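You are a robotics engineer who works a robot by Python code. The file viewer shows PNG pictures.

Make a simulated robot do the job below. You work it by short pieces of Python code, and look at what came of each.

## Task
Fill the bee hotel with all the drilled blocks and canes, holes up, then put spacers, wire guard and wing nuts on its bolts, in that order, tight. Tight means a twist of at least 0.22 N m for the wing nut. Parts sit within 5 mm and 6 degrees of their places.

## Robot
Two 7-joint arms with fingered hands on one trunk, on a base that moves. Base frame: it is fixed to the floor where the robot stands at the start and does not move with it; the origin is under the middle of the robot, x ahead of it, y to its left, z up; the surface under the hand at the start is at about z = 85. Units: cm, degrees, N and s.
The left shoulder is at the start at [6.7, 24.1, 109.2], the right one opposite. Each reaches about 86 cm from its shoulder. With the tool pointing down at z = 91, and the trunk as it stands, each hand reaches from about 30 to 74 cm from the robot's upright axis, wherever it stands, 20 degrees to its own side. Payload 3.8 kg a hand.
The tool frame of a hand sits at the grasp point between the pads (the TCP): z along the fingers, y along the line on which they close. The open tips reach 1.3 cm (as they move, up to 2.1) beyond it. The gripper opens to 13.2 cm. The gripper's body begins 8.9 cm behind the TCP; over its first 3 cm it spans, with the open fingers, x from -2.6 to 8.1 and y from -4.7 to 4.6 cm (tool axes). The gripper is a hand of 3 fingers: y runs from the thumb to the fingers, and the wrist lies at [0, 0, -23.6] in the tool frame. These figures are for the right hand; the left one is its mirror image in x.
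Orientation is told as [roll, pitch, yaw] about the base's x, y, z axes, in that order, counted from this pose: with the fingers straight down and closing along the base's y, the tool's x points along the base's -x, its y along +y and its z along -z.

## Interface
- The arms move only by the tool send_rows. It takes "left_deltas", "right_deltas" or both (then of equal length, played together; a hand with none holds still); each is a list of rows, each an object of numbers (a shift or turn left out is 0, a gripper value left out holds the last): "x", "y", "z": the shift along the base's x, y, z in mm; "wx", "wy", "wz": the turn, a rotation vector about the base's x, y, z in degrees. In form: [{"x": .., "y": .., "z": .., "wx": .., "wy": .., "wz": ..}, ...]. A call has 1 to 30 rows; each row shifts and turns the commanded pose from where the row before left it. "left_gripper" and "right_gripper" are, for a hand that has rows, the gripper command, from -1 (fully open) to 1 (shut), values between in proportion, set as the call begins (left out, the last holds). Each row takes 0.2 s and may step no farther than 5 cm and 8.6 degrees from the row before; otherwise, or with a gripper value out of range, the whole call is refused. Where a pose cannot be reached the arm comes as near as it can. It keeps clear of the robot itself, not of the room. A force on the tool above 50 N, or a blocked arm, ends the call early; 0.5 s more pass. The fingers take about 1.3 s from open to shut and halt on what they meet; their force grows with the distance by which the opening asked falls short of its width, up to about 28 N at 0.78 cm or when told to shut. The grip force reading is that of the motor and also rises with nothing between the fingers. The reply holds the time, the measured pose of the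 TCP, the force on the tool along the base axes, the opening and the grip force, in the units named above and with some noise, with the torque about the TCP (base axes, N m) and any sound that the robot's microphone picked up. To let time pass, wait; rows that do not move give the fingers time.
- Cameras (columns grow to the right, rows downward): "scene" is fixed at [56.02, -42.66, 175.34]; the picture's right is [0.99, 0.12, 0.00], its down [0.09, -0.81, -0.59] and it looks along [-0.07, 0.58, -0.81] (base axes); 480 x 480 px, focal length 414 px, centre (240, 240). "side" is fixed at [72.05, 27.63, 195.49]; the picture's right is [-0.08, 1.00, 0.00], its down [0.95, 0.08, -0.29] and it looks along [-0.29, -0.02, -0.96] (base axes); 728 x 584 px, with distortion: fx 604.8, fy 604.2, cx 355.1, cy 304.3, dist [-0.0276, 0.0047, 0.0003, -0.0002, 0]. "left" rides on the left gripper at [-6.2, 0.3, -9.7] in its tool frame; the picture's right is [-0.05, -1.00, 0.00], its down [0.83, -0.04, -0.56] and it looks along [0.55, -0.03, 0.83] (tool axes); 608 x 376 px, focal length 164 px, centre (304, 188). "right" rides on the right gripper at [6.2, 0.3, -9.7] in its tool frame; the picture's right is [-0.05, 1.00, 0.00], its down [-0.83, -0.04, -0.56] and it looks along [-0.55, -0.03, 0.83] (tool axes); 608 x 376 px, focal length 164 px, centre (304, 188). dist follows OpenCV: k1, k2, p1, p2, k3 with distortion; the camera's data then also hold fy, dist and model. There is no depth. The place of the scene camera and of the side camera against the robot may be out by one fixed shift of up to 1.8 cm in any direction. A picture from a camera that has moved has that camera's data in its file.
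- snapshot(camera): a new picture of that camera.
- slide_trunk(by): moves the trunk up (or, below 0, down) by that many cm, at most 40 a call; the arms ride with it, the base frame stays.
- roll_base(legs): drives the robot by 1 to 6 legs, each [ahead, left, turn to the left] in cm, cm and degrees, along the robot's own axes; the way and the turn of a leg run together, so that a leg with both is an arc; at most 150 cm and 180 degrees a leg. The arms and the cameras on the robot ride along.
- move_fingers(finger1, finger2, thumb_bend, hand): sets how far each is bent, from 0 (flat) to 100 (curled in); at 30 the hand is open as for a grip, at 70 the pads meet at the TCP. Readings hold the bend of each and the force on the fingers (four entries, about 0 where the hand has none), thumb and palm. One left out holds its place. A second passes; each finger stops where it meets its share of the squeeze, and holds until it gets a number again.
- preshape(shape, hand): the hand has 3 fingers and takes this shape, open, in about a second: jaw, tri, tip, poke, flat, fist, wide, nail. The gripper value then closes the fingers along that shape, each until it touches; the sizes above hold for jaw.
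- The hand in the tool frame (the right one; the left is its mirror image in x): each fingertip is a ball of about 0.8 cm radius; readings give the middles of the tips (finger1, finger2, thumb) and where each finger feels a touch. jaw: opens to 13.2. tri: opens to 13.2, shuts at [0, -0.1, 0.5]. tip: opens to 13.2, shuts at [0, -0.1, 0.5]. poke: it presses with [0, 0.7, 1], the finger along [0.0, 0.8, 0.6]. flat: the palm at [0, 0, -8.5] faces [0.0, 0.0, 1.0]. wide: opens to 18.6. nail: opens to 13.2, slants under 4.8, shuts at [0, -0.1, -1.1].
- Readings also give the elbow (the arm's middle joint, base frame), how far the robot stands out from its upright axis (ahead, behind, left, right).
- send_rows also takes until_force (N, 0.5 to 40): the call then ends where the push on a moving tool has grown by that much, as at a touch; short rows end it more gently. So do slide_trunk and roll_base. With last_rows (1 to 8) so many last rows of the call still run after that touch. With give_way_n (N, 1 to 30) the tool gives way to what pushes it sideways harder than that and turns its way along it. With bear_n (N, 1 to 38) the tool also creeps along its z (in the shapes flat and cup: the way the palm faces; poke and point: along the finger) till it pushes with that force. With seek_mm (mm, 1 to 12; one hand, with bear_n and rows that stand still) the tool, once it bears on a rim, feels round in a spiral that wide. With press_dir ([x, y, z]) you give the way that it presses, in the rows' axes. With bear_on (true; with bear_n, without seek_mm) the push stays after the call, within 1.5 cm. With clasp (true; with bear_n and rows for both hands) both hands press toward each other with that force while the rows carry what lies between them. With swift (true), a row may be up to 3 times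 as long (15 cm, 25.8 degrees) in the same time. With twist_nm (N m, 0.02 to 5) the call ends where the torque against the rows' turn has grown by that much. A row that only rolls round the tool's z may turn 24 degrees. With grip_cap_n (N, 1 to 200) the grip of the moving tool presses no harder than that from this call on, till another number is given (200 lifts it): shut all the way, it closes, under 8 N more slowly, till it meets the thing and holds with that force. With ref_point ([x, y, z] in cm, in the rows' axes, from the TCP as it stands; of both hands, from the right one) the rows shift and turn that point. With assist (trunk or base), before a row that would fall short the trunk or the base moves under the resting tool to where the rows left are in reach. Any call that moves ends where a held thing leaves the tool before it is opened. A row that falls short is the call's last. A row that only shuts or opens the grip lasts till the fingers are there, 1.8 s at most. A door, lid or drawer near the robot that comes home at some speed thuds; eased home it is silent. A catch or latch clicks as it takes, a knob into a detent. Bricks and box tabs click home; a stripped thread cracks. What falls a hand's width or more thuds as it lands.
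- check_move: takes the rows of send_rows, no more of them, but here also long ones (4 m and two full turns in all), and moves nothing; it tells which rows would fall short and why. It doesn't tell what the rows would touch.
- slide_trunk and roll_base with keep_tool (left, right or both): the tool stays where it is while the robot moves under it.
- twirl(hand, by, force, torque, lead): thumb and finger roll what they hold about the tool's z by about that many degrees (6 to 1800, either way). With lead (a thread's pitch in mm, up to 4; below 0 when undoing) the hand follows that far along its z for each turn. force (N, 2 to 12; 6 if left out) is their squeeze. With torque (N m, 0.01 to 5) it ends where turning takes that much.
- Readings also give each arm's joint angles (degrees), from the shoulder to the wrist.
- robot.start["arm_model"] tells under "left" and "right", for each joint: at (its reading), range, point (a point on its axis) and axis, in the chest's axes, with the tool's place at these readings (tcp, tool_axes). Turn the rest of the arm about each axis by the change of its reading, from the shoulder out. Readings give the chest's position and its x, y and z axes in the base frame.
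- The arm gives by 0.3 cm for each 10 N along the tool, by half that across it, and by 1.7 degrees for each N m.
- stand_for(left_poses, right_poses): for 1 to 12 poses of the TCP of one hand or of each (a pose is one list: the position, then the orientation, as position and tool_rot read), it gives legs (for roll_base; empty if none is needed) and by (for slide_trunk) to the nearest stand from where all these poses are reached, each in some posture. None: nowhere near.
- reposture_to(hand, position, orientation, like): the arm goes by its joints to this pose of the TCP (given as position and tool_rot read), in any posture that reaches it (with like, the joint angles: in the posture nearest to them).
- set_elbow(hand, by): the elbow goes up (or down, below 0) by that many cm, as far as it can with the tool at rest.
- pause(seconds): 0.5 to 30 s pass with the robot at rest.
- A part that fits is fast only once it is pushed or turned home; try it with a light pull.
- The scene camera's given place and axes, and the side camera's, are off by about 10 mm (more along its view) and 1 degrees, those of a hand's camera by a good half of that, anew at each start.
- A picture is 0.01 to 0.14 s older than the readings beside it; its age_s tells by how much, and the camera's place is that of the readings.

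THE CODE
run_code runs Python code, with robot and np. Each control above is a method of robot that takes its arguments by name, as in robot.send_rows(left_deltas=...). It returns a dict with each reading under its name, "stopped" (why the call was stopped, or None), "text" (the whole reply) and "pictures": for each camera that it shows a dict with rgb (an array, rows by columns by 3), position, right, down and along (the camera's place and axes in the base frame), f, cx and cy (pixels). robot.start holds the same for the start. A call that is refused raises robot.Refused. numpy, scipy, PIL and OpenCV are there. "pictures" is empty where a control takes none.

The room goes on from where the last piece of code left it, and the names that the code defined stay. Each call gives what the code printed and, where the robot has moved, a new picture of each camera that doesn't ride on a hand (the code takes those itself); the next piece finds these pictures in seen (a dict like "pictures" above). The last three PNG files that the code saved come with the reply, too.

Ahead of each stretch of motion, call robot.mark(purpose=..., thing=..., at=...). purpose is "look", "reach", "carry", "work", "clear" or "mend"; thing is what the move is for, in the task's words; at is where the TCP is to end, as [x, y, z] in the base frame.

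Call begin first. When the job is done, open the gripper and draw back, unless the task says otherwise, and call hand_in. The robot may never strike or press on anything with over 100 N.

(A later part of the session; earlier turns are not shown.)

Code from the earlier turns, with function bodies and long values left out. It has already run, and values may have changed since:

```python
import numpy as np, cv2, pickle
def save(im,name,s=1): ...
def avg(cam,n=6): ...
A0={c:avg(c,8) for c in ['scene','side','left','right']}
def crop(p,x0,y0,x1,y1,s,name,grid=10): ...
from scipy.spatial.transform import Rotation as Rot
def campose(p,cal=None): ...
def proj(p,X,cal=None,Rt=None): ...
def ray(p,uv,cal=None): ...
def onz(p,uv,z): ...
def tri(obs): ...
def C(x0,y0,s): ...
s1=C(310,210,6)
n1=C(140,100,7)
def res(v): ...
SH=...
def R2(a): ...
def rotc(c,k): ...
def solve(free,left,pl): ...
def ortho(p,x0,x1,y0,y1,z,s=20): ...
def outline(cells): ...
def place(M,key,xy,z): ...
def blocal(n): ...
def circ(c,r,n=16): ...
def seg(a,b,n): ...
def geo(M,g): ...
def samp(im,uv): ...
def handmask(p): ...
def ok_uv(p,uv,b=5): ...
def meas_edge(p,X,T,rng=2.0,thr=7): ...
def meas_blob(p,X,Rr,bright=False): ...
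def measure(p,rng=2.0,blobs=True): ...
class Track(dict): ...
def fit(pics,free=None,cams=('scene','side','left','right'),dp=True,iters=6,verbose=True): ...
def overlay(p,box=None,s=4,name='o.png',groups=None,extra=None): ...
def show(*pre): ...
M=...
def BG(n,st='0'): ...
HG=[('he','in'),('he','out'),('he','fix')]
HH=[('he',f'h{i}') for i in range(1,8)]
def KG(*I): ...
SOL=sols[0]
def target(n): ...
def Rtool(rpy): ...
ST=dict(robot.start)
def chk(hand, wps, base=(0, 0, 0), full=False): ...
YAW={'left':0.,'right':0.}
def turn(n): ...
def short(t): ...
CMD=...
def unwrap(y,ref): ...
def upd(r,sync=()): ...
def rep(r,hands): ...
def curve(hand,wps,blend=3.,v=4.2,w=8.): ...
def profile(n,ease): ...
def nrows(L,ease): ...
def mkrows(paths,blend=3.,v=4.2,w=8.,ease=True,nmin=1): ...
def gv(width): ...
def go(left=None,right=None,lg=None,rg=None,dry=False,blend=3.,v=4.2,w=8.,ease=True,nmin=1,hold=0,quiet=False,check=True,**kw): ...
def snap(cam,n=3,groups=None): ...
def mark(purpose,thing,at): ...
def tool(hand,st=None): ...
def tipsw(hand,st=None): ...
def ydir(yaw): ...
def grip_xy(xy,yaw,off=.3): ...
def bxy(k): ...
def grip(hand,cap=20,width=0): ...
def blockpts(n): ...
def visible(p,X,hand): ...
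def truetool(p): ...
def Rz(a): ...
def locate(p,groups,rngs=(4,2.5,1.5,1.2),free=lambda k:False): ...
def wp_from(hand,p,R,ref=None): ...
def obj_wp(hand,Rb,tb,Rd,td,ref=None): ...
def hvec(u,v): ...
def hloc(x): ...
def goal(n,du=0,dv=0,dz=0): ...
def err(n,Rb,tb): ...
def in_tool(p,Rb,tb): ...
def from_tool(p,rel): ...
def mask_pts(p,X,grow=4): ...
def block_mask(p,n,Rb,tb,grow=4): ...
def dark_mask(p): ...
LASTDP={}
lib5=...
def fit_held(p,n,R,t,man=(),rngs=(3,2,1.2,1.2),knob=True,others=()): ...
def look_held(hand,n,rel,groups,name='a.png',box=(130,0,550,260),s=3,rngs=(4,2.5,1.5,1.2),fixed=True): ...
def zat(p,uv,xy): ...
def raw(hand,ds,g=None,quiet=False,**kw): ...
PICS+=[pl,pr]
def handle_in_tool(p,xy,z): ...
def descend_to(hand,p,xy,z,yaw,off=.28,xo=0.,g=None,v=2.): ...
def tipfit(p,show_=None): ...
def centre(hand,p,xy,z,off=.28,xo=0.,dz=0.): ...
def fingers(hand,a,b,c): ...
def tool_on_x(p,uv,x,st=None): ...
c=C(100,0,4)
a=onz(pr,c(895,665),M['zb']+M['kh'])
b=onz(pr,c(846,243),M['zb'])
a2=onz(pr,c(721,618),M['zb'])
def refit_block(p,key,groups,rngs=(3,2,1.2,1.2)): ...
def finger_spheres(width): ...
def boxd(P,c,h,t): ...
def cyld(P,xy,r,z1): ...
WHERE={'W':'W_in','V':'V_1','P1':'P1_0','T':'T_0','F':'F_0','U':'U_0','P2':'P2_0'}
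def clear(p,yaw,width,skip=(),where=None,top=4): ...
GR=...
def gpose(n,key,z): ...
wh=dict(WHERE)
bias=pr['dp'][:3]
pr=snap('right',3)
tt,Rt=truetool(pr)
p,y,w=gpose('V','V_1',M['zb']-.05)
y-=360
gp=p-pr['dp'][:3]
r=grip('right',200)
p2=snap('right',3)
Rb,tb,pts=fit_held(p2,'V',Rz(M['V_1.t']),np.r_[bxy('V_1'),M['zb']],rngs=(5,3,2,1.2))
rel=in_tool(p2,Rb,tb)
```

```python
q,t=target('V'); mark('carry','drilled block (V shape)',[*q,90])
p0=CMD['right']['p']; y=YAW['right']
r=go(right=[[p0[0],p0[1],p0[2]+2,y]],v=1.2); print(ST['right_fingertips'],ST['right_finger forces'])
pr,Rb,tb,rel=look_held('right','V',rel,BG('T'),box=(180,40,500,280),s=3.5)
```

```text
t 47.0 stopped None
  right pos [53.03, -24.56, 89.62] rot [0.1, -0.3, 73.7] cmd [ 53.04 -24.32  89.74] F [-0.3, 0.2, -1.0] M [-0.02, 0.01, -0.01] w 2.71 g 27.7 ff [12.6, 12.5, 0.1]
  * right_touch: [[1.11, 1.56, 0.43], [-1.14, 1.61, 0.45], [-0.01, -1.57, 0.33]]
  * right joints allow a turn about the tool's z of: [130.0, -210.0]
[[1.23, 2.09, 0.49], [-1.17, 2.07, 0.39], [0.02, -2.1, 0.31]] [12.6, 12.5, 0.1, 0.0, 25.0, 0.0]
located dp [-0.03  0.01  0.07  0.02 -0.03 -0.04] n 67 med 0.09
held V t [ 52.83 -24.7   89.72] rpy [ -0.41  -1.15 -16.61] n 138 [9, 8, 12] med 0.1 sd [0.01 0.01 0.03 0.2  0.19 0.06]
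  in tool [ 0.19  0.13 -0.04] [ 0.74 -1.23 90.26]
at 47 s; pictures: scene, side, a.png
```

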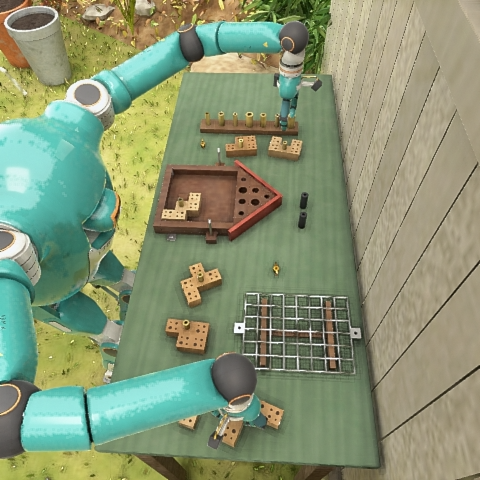

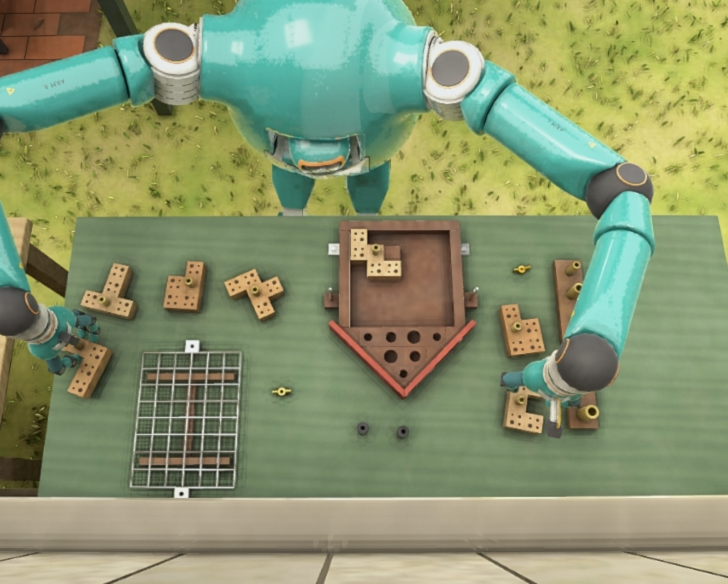

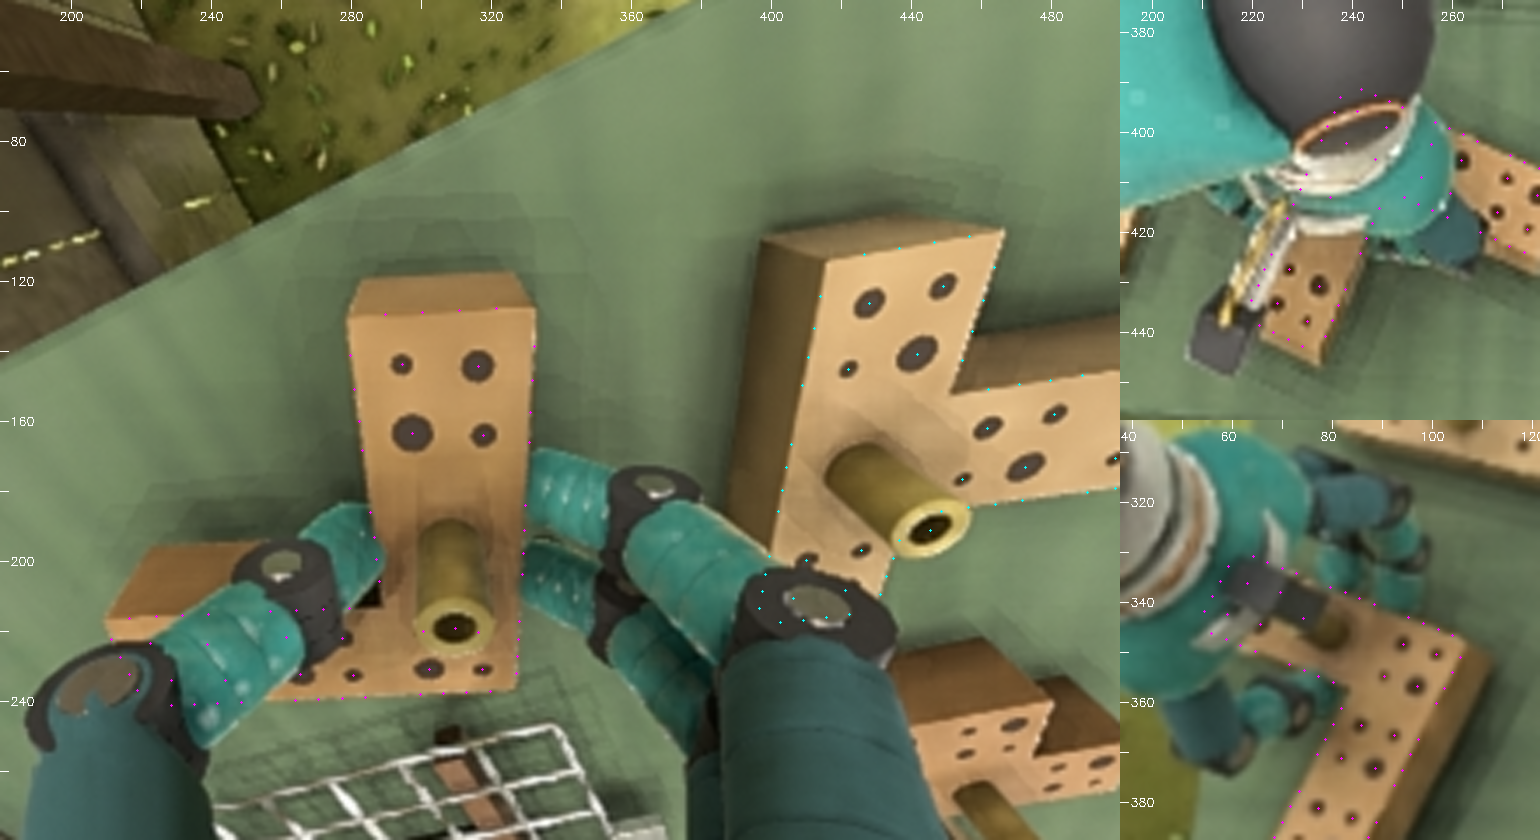

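```python
lib5=lib5.replace("v[6:]/.04]","v[6:]/.12]"); exec(lib5)
def carry_to(hand,n,Rb,tb,du,dv,via=(),zc=98,dz=3.85,turn_=None,other=None):
    Rd,td=goal(n,du,dv,dz); w=obj_wp(hand,Rb,tb,Rd,td,ref=YAW[hand]+(turn_ or 0)); p0=CMD[hand]['p']; y0=YAW[hand]
    d=np.array(w[:2])-p0[:2]; d/=np.linalg.norm(d)
    wps=[[p0[0],p0[1],zc-3,y0],[p0[0]+4*d[0],p0[1]+4*d[1],zc,y0+.1*(w[3]-y0)]]+list(via)+[[w[0],w[1],zc,*w[3:]],w]
    return wps
wps=carry_to('right','V',Rb,tb,0,.2); print(np.round(wps[-1],2))
mark('carry','drilled block (V shape)',wps[-1])
r=go(right=wps,blend=3); assert not r['stopped']; print(ST['right_finger forces'])
pr,Rb,tb,rel=look_held('right','V',rel,HG+HH+BG('W','in')); err('V',Rb,tb)
```

```text
[  27.19   30.87   92.25 -265.4     1.14   -0.42]
t 51.3 stopped None
  right pos [27.2, 30.65, 92.22] rot [1.1, -0.2, 94.6] cmd [27.19 30.87 92.25] F [-1.0, 0.2, -1.2] M [-0.02, -0.01, -0.01] w 2.7 g 28.5 ff [12.3, 12.2, 0.0]
  * right_touch: [[1.21, 1.62, 0.48], [-1.09, 1.49, 0.54], [0.02, -1.63, 0.3]]
  * right joints allow a turn about the tool's z of: [90.0, -280.0]
[12.3, 12.2, 0.0, 0.1, 24.7, 0.0]
located dp [-0.06  0.09 -0.01  0.01  0.05 -0.11] n 306 med 0.14
held V t [27.23 30.41 92.31] rpy [-0.32 -0.14  4.44] n 126 [9, 4, 15] med 0.09 sd [0.   0.01 0.02 0.19 0.2  0.06]
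  in tool [ 0.34 -0.05 -0.1 ] [ 0.53 -1.29 90.05]
  off u,v [0.11 0.16] z 3.92 rot [-0.31 -0.16  0.15]
at 51 s; pictures: scene, side, a.png
```

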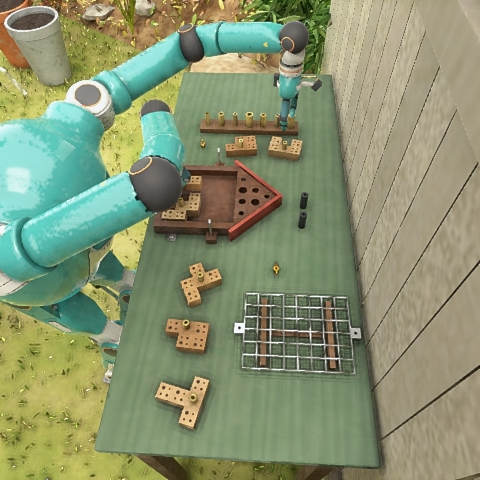

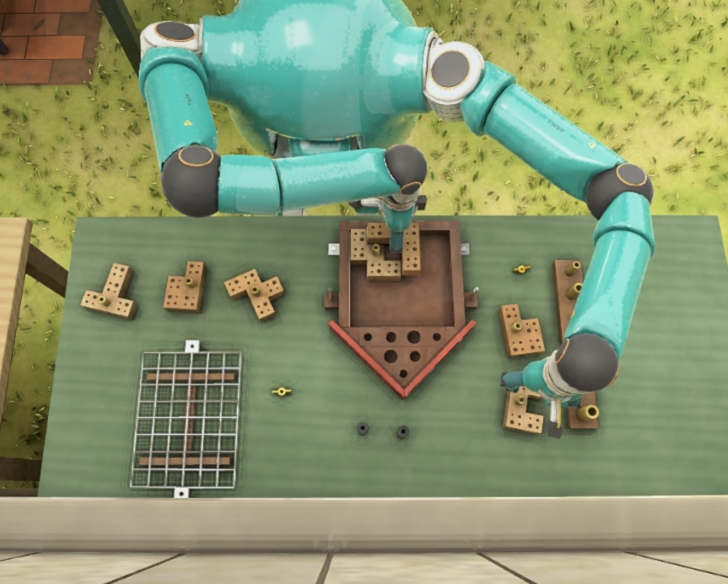

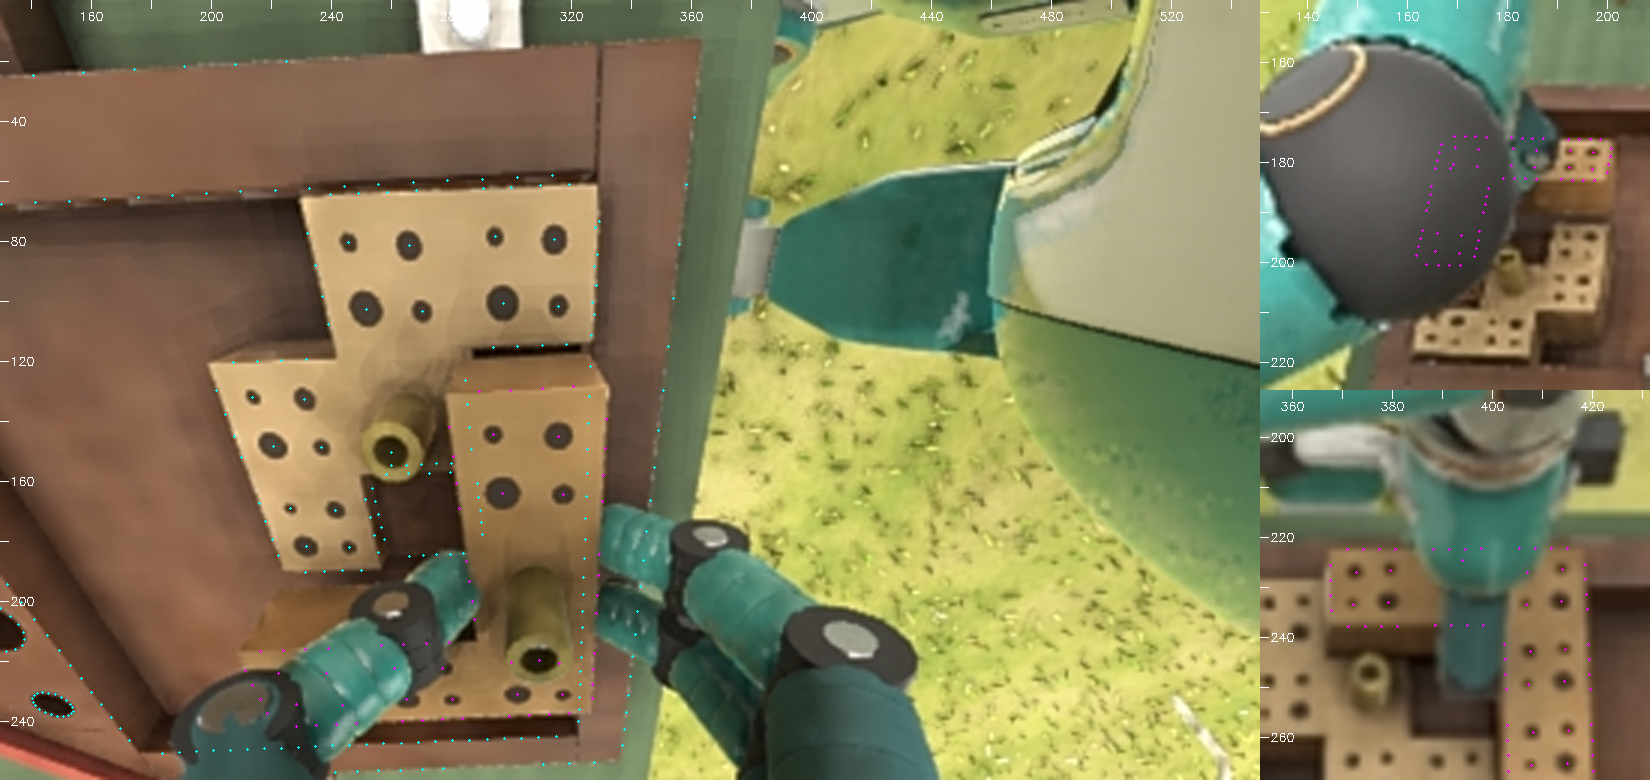

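```python
def servo(hand,n,Rb,tb,du,dv,dz,force=4,v=.5):
    Rd,td=goal(n,du,dv,dz); w=obj_wp(hand,Rb,tb,Rd,td); w0=list(w); w0[2]=.6*CMD[hand]['p'][2]+.4*w[2]
    return go(**{hand:[w0,w]},v=v,w=2,blend=.1,ease=False,until_force=force)
PICS.append(pr)
r=servo('right','V',Rb,tb,0,.18,2.98)
pr,Rb,tb,rel=look_held('right','V',rel,HG+HH+BG('W','in')); err('V',Rb,tb)
```

```text
t 52.1 stopped None
  right pos [27.26, 30.71, 91.04] rot [1.1, -0.7, 94.6] cmd [27.08 30.88 91.32] F [0.1, -0.5, -0.1] M [0.0, 0.02, 0.04] w 2.7 g 27.9 ff [12.4, 12.3, 0.0]
  * right_touch: [[1.25, 1.58, 0.52], [-1.04, 1.48, 0.49], [-0.02, -1.59, 0.28]]
  * right joints allow a turn about the tool's z of: [90.0, -280.0]
located dp [-0.05 -0.07 -0.01  0.11  0.09 -0.04] n 300 med 0.16
held V t [27.14 30.51 91.26] rpy [ 0.28 -0.01  4.37] n 124 [9, 4, 14] med 0.07 sd [0.   0.01 0.02 0.19 0.19 0.07]
  in tool [ 0.15  0.07 -0.22] [ 0.53 -1.19 90.19]
  off u,v [0.03 0.27] z 2.87 rot [0.28 0.01 0.09]
at 52 s; pictures: scene, side, a.png
```

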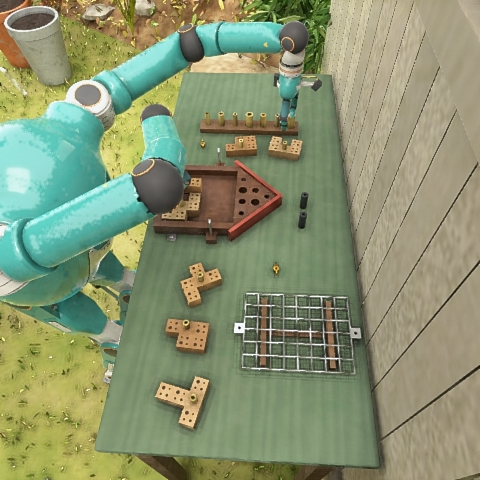

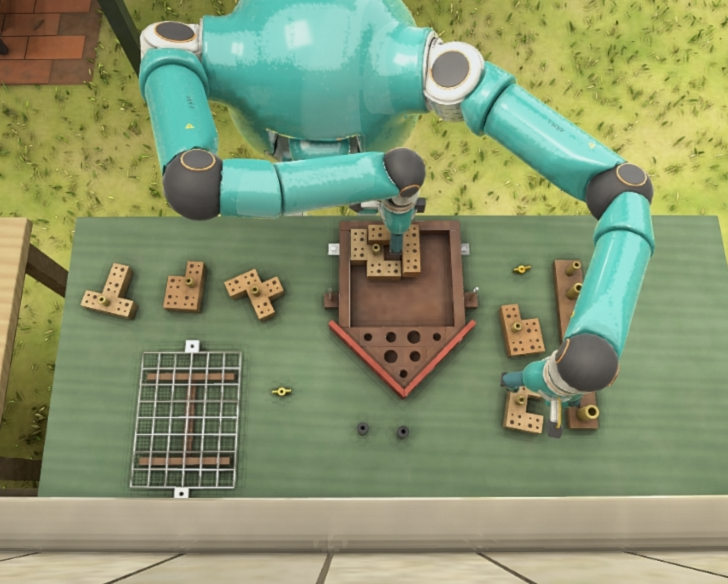

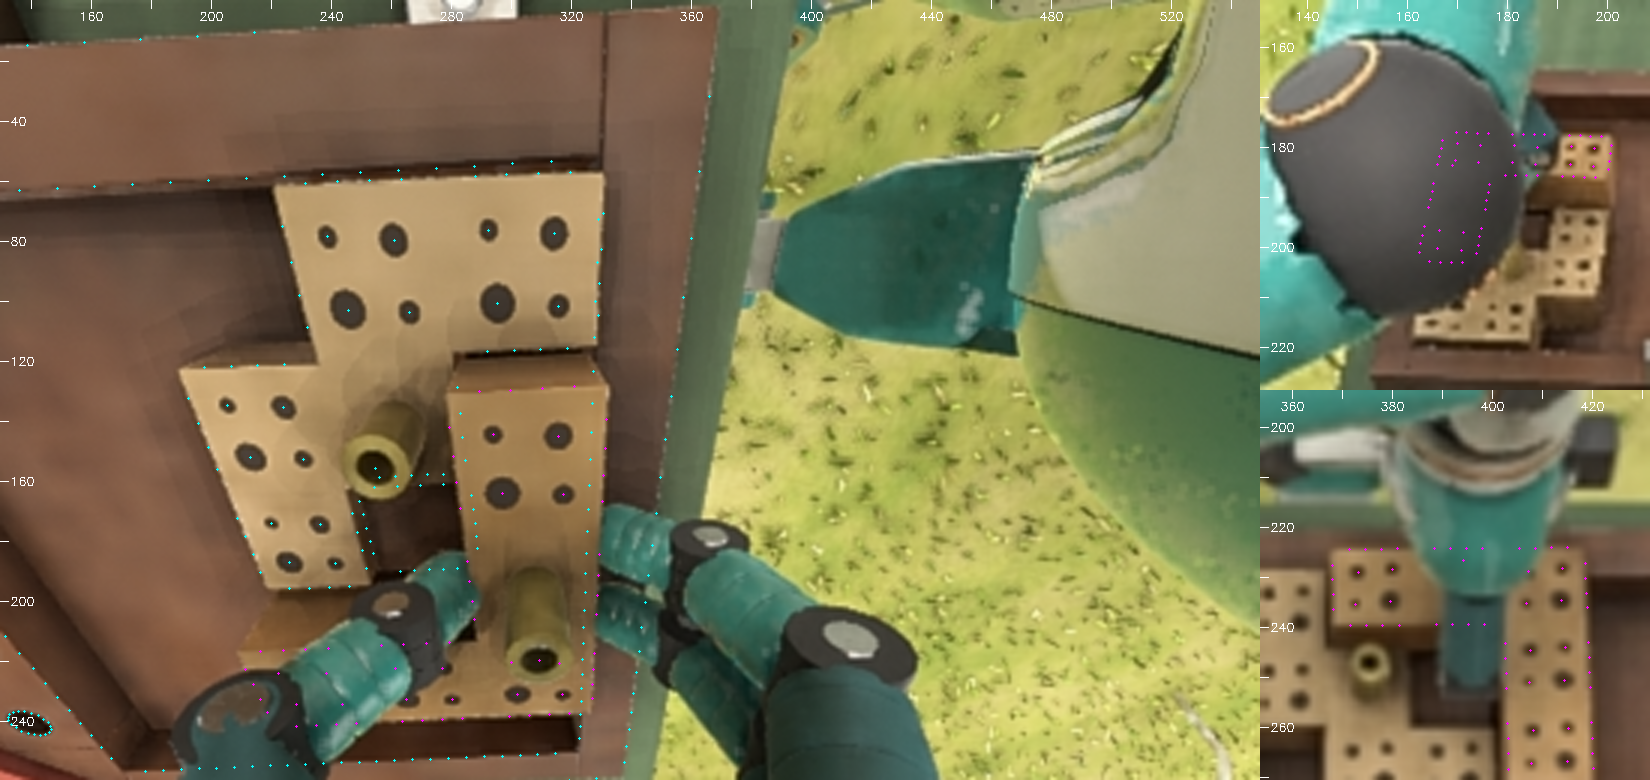

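```python
for p in [q for q in PICS if 'st' in q]+[pr]:
    t,R=tool(p['cam'],p['st']); print(p['cam'],R.T@(np.array(p['position'])-t),(R.T@np.array([p['right'],p['along']]).T).T.ravel().round(3),p['dp'][:3])
w=wp_from('right',CMD['right']['p']+hvec(-.02,-.05)+[0,0,-.4],CMD['right']['R']); w2=list(w); w2[2]-=1.3
r=go(right=[w,w2],v=.25,ease=False,blend=.05,until_force=4)
pr,Rb,tb,rel=look_held('right','V',rel,HG+HH+BG('W','in')); err('V',Rb,tb)
```

```text
left [-6.26  0.16 -9.64] [-0.05 -1.   -0.    0.55 -0.03  0.83] [-0.04  0.02  0.02]
left [-6.08  0.09 -9.56] [-0.05 -1.    0.    0.56 -0.03  0.83] [-0.08  0.01  0.07]
right [ 6.26  0.37 -9.86] [-0.06  1.    0.   -0.56 -0.03  0.83] [ 0.01 -0.   -0.07]
Traceback (most recent call last):
  File "code42", line 3, in <module>
    t,R=tool(p['cam'],p['st']); print(p['cam'],R.T@(np.array(p['position'])-t),(R.T@np.array([p['right'],p['along']]).T).T.ravel().round(3),p['dp'][:3])
        ~~~~^^^^^^^^^^^^^^^^^^
KeyError: 'side_position'
at 52 s; pictures: none, as the robot has not moved
```

```python
for p in [q for q in PICS if 'st' in q and q['cam'] in('left','right')]+[pr]:
    t,R=tool(p['cam'],p['st']); print(p['cam'],R.T@(np.array(p['position'])-t),p['dp'][:3])
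w=wp_from('right',CMD['right']['p']+hvec(-.02,-.05)+[0,0,-.4],CMD['right']['R']); w2=list(w); w2[2]-=1.3
r=go(right=[w,w2],v=.25,ease=False,blend=.05,until_force=4)
pr,Rb,tb,rel=look_held('right','V',rel,HG+HH+BG('W','in')); err('V',Rb,tb)
```

```text
left [-6.26  0.16 -9.64] [-0.04  0.02  0.02]
left [-6.08  0.09 -9.56] [-0.08  0.01  0.07]
right [ 6.26  0.37 -9.86] [ 0.01 -0.   -0.07]
left [-6.06  0.27 -9.66] [ 0.02 -0.01  0.03]
left [-6.14  0.24 -9.73] [ 0.02  0.01 -0.  ]
left [-6.03  0.42 -9.63] [ 0.12  0.1  -0.08]
left [-6.17  0.11 -9.74] [-0.04  0.07 -0.03]
right [ 6.3   0.5  -9.87] [-0.04  0.   -0.02]
right [ 6.05  0.31 -9.75] [0.   0.   0.02]
right [ 6.15  0.32 -9.69] [ 0.05 -0.03  0.06]
right [ 6.25  0.39 -9.8 ] [-0.07 -0.07  0.02]
right [ 6.45  0.28 -9.71] [-0.06  0.09 -0.01]
right [ 6.25  0.41 -9.84] [-0.05 -0.07 -0.01]
t 54.2 stopped stopped in row 7 (right hand): the force on the tool changed by as much as was asked; the commanded pose now lies on the row's line, as far along as the tool got
  right pos [27.06, 30.68, 89.72] rot [1.1, -0.8, 94.6] cmd [27.06 30.68 89.72] F [0.4, 0.7, 0.3] M [-0.04, -0.05, -0.03] w 2.77 g 28.4 ff [13.6, 13.2, 0.0]
  * right_touch: [[1.24, 1.49, 0.43], [-1.1, 1.46, 0.52], [0.04, -1.65, 0.47]]
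  * right joints allow a turn about the tool's z of: [90.0, -280.0]
  * stopped in row 7 (right hand): the force on the tool changed by as much as was asked; the commanded pose now lies on the row's line, as far along as the tool got
located dp [-0.09 -0.05 -0.03  0.11  0.1  -0.06] n 263 med 0.15
held V t [27.05 30.49 89.95] rpy [0.11 0.44 4.25] n 125 [9, 4, 14] med 0.08 sd [0.   0.02 0.03 0.2  0.19 0.07]
  in tool [ 0.16 -0.07 -0.25] [ 0.8  -0.76 90.3 ]
  off u,v [-0.07  0.26] z 1.56 rot [ 0.08  0.44 -0.03]
at 54 s; pictures: scene, side, a.png
```

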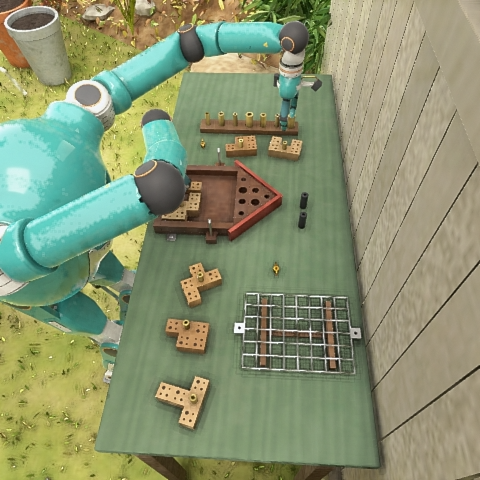

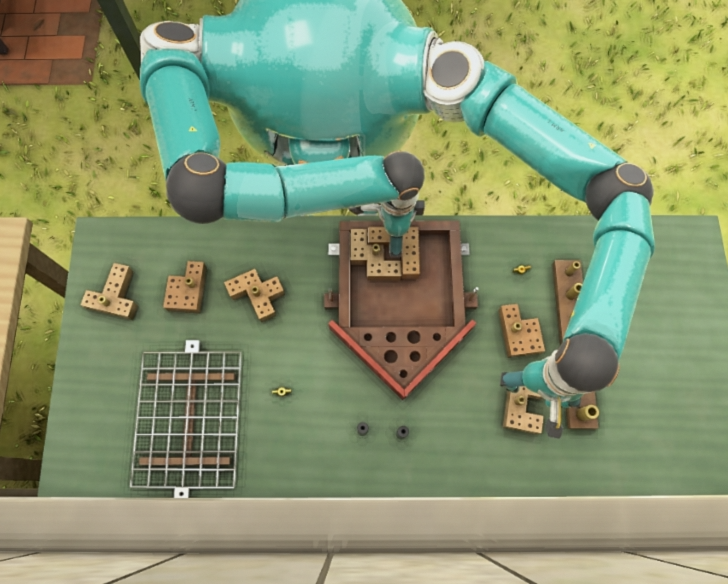

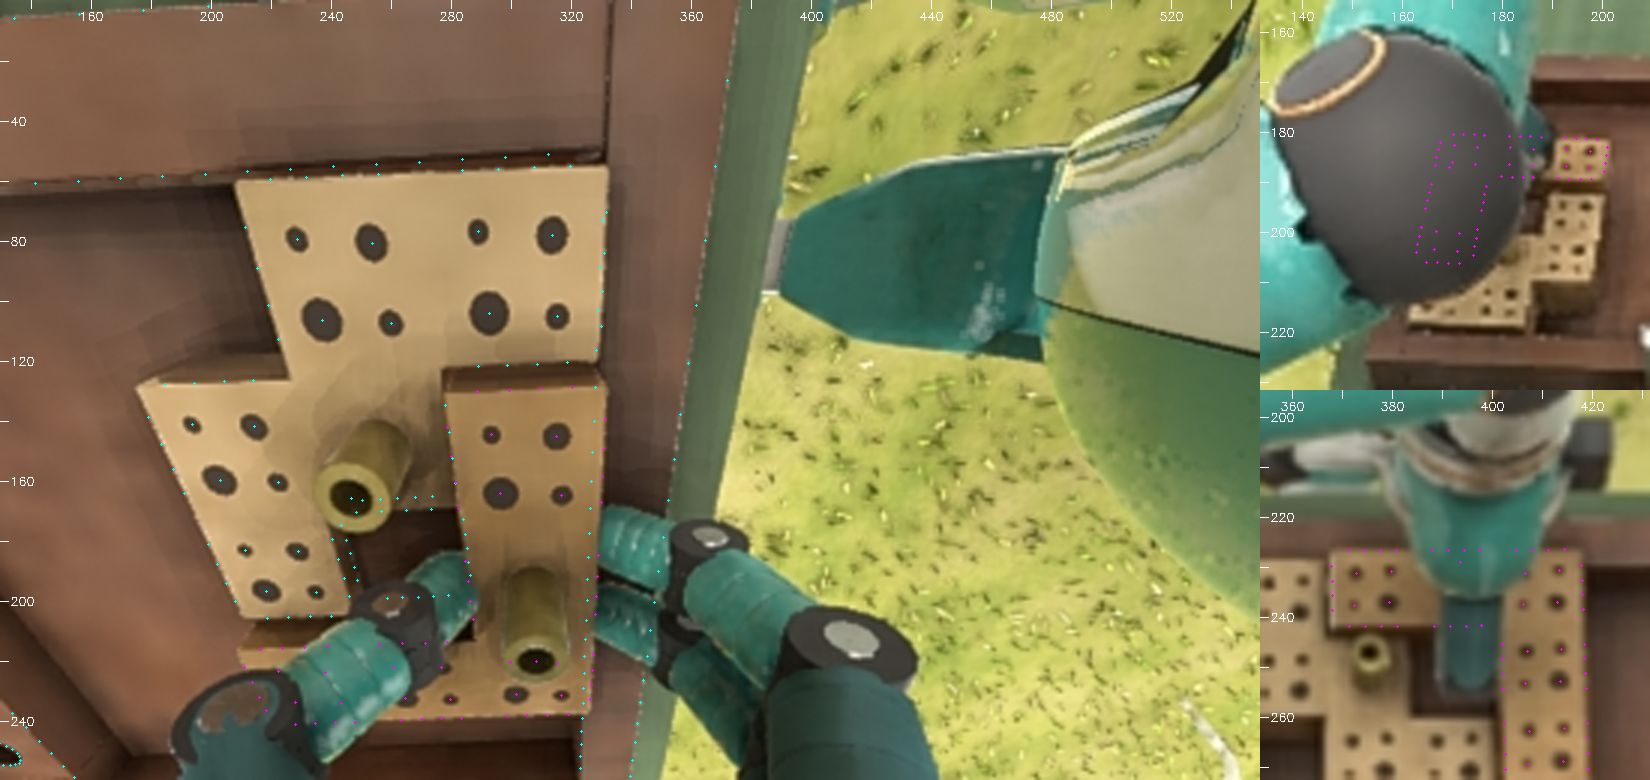

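```python
MNT={}
for h in('left','right'):
    Rs=[];
    for p in [q for q in PICS if 'st' in q and q['cam']==h]:
        t,R=tool(h,p['st']); Rs.append(R.T@np.array([p['right'],p['down'],p['along']]).T)
    u,_,vt=np.linalg.svd(np.mean(Rs,0)); MNT[h]=(u@vt,np.array([6.2 if h=='right' else -6.2,.3,-9.7]))
def truetool(p,use_dp=True):
    Rm,tm=MNT[p['cam']]; Rc=np.array([p['right'],p['down'],p['along']],float).T; u,_,vt=np.linalg.svd(Rc); Rc=u@vt; c=np.array(p['position'],float)
    if use_dp and 'dp' in p: c=c+p['dp'][:3]; Rc=Rot.from_rotvec(np.radians(p['dp'][3:])).as_matrix()@Rc
    R=Rc@Rm.T; return c-R@tm,R
rel=in_tool(pr,Rb,tb); print(rel[1],truetool(pr)[0])
mark('work','drilled block (V shape)',CMD['right']['p']+hvec(0,-.4))
r=raw('right',[hvec(.02,-.15)+[0,0,.05],hvec(0,-.13),hvec(0,-.12)],until_force=4)
mark('clear','drilled block (V shape)',CMD['right']['p']+[0,0,.3])
r=raw('right',[[0,0,.05],[0,0,.15]],g=gv(3.9))
pr,Rb,tb,rel=look_held('right','V',in_tool(snap('right',1),*goal('V',0,0,.6)),HG+HH); err('V',Rb,tb)
```

```text
[ 0.11 -0.09 -0.09] [26.95 30.6  89.86]
t 55.1 stopped None
  right pos [26.95, 30.27, 89.84] rot [1.2, -1.0, 94.7] cmd [27.11 30.28 89.77] F [0.0, 3.3, -0.6] M [0.02, -0.01, -0.01] w 2.77 g 28.4 ff [13.3, 13.3, 0.0]
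  * right_touch: [[1.21, 1.46, 0.4], [-1.13, 1.54, 0.49], [0.02, -1.58, 0.4]]
  * right joints allow a turn about the tool's z of: [90.0, -280.0]
  tips [[1.19, 2.0, 0.43], [-1.13, 2.02, 0.48], [0.02, -2.1, 0.31]] [63.0, 63.0, 62.0] [13.3, 13.3, 0.0, 0.0, 27.7, 0.0]
t 56.8 stopped None
  right pos [27.04, 30.27, 90.09] rot [1.1, -0.8, 94.6] cmd [27.11 30.28 89.97] F [0.3, -0.1, 0.0] M [0.0, 0.01, 0.03] w 3.87 g 0.1 ff [0.0, 0.0, 0.1]
  * right joints allow a turn about the tool's z of: [90.0, -280.0]
  tips [[1.23, 2.71, 0.55], [-1.21, 2.76, 0.49], [-0.02, -2.84, 0.39]] [59.0, 59.0, 58.0] [0.0, 0.0, 0.1, 0.0, 0.0, 0.0]
located dp [ 0.03 -0.01  0.09  0.12 -0.01  0.06] n 224 med 0.17
held V t [27.1  30.2  88.99] rpy [0.29 0.31 4.44] n 132 [10, 3, 15] med 0.13 sd [0.   0.02 0.03 0.23 0.24 0.07]
  in tool [-0.05 -0.13  1.05] [ 0.66 -0.95 90.25]
  off u,v [-0.04 -0.03] z 0.6 rot [0.26 0.33 0.16]
at 57 s; pictures: scene, side, a.png
```

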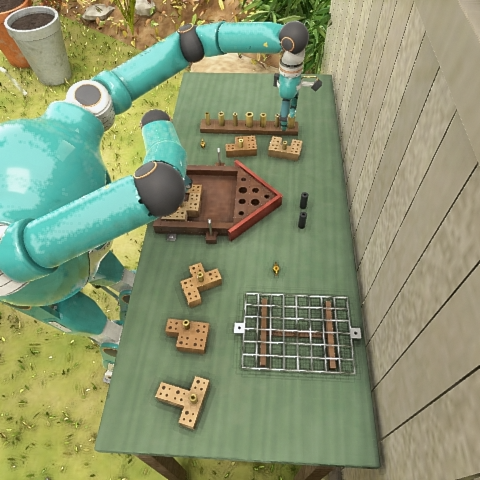

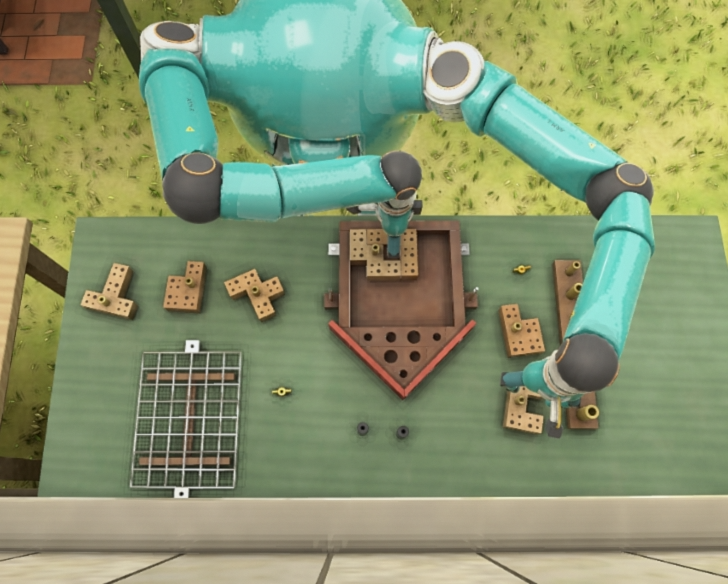

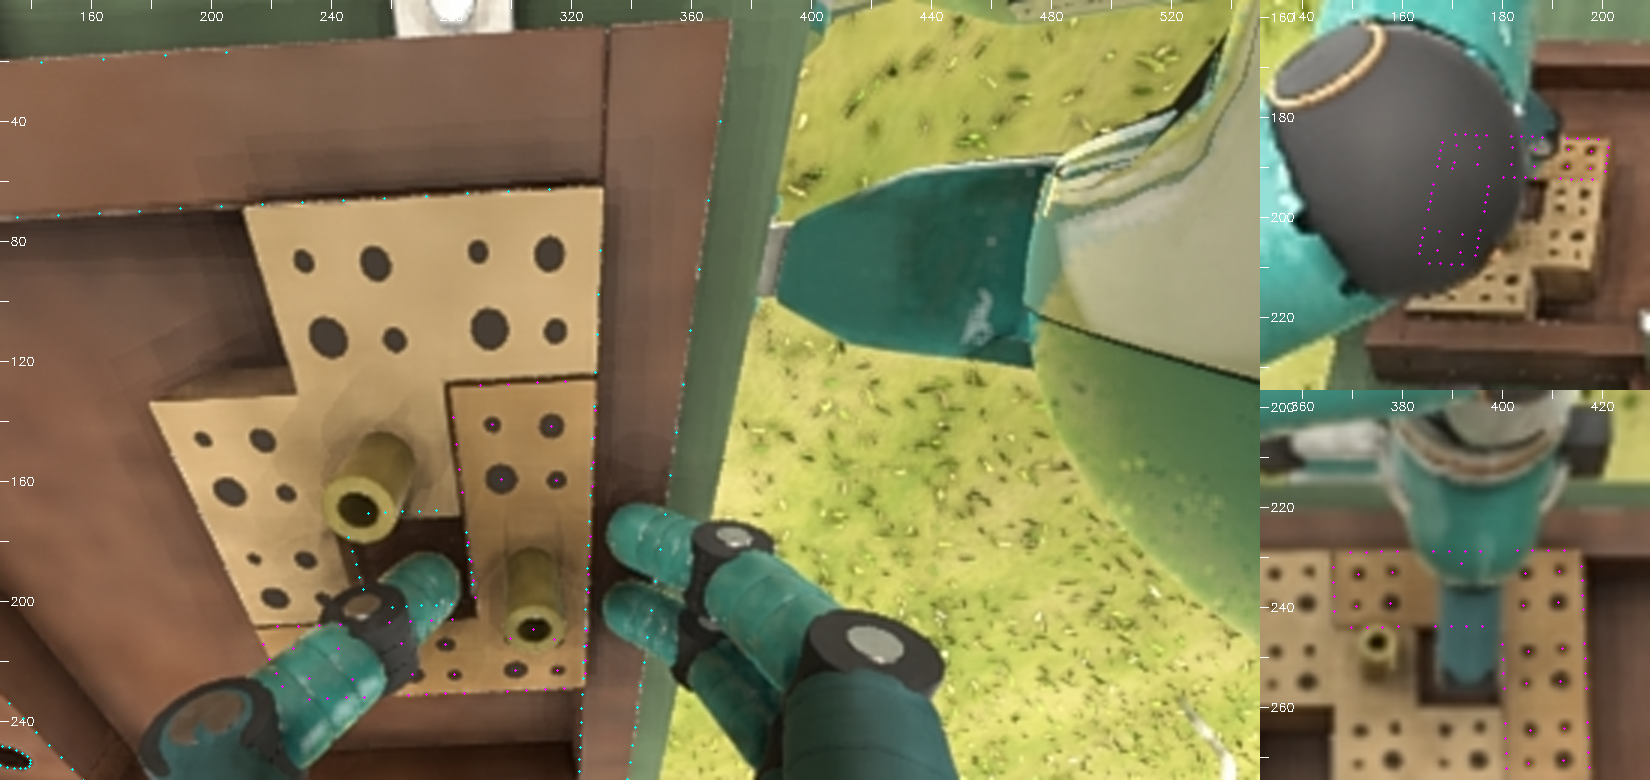

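```python
def settle(n,Rb,tb):
    M[n+'_in.x'],M[n+'_in.y'],M[n+'_in.t']=tb[0],tb[1],Rot.from_matrix(Rb).as_euler('xyz',degrees=True)[2]; WHERE[n]=n+'_in'
settle('V',Rb,tb)
def update_in(p,names,extra=()):
    p['groups']=HG[:2]+HH+sum([BG(n,'in') for n in names],[])+list(extra)
    for rng in(1.5,1.2): measure(p,rng); fit([p],free=lambda k:any(k.startswith(n+'_in.') for n in names),cams=(),verbose=False,iters=4)
    for n in names:
        q,t=target(n); print(' ',n,'u,v',R2(-M['H.t'])@(bxy(n+'_in')-q),'deg',round((M[n+'_in.t']-t+180)%360-180,2))
pr['mask']=dark_mask(pr); update_in(pr,['W','V'])
GR['F']=((.7,0),90,9.5)
wh=dict(WHERE)
for n in['P1','F','T']:
    p,y,w=gpose(n,wh[n],M['zb']-.05); print(n,'pick',p,round(y),clear(p,y,w+1.6,[n],wh)); wh[n]=n+'_in'
    p2_,y2,w=gpose(n,wh[n],89.9); print('    place',p2_,round(y2),clear(p2_,y2,w+.8,[n],wh))
p,y,w=gpose('P1','P1_0',M['zb']-.05); y=unwrap(y,-90); p0=CMD['right']['p']
print(short(chk('right',[[*p[:2],95,y],[*p,y],[*p[:2],98,y],[28.05,39.4,98,-266],[28.05,39.4,89.7,-266],[38,5,95,-241],[38,5,87.7,-241],[38,5,98,-241],[35.6,37.3,98,-356],[35.6,37.3,90,-356],[40.6,-21.8,98,-280],[40.6,-21.8,87.7,-280],[40.6,-21.8,98,-280],[36.9,27.8,98,-356],[36.9,27.8,90,-356]],full=True)))
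mark('reach','drilled block (first P shape)',p)
r=go(right=[[p0[0],p0[1],95,YAW['right']],[30,22,98,YAW['right']+35],[p[0]-1,p[1]+3,96,y-10],[*p[:2],91,y]],rg=gv(4.2),blend=2.5) if False else None
```

```text
W u,v [-0.02 -0.05] deg 0.24
  V u,v [-0.03 -0.04] deg 0.19
P1 pick [40.69 -9.49 87.75] -90 [('P1h', 2.67), ('T', 6.15), ('F', 8.05), ('Th', 10.16)]
    place [28.05 39.38 89.9 ] -266 [('wn', 0.18), ('wl', 0.56), ('P1h', 2.37), ('V', 2.5)]
F pick [40.52  5.99 87.75] 120 [('Fh', 3.67), ('roof-1', 9.46), ('bR', 10.58), ('wr', 11.5)]
    place [36.27 36.63 89.9 ] 4 [('wl', 0.18), ('W', 0.85), ('bL', 1.69), ('V', 1.7)]
T pick [ 40.64 -21.82  87.75] 81 [('Th', 1.18), ('bR', 38.03), ('roof-1', 39.28), ('wr', 39.28)]
    place [36.93 27.76 89.9 ] 4 [('F', -0.42), ('V', -0.24), ('wr', 0.18), ('W', 0.52)]
ok
at 57 s; pictures: scene, side
```

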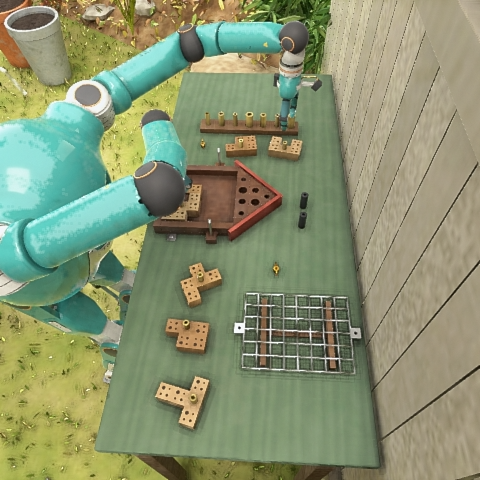

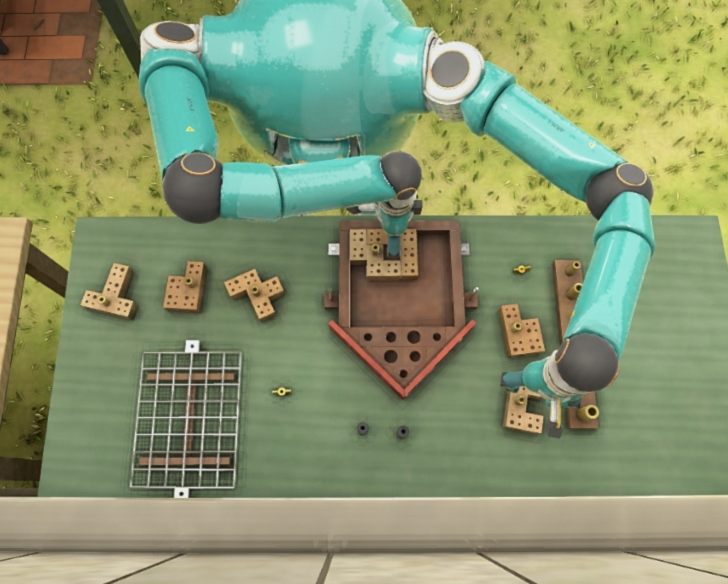

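```python
def rise(hand,z,thing,g=None):
    p0=CMD[hand]['p']; mark('clear',thing,[p0[0],p0[1],z]); return go(**{hand:[[p0[0],p0[1],z,YAW[hand]]],hand[0]+'g':g},v=2.5,ease=False,quiet=True)
def approach(hand,n,yref,via,thing,groups,other=None,og=None):
    p,y,w=gpose(n,WHERE[n],M['zb']-.05); y=unwrap(y,yref); mark('reach',thing,p)
    kw={}
    if other is not None: oh='left' if hand=='right' else 'right'; kw={oh:other,oh[0]+'g':og}
    r=go(**{hand:list(via)+[[*p[:2],95,y],[*p[:2],91.3,y]],hand[0]+'g':gv(w+1.5)},blend=2.5,**kw); assert not r['stopped']
    q=snap(hand,3); q['mask']=dark_mask(q); old=bxy(WHERE[n]); refit_block(q,WHERE[n],groups); print('moved',bxy(WHERE[n])-old,'tool',truetool(q)[0])
    overlay(q,(100,0,508,280),3,'a.png'); return q
rise('right',93.5,'drilled block (V shape)')
pr=approach('right','P1',-90,[[29,24,97.5,YAW['right']+30]],'drilled block (first P shape)',BG('T')+BG('F')+[('pt','g1')])
```

```text
t 63.1 stopped None
  right pos [40.44, -9.6, 91.36] rot [0.0, 0.1, -90.3] cmd [40.69 -9.49 91.3 ] F [0.0, 0.4, -0.6] M [-0.02, -0.02, 0.0] w 7.67 g 0.0 ff [0.0, 0.0, 0.0]
  * right joints allow a turn about the tool's z of: [280.0, -50.0]
P1_0. {'x': 39.1, 'y': -6.85, 't': -0.04}
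  dp [-0.04  0.03 -0.03  0.02  0.05 -0.09] med 0.09 162
moved [ 0.01 -0.01] tool [40.62 -9.68 91.32]
at 63 s; pictures: scene, side, a.png
```

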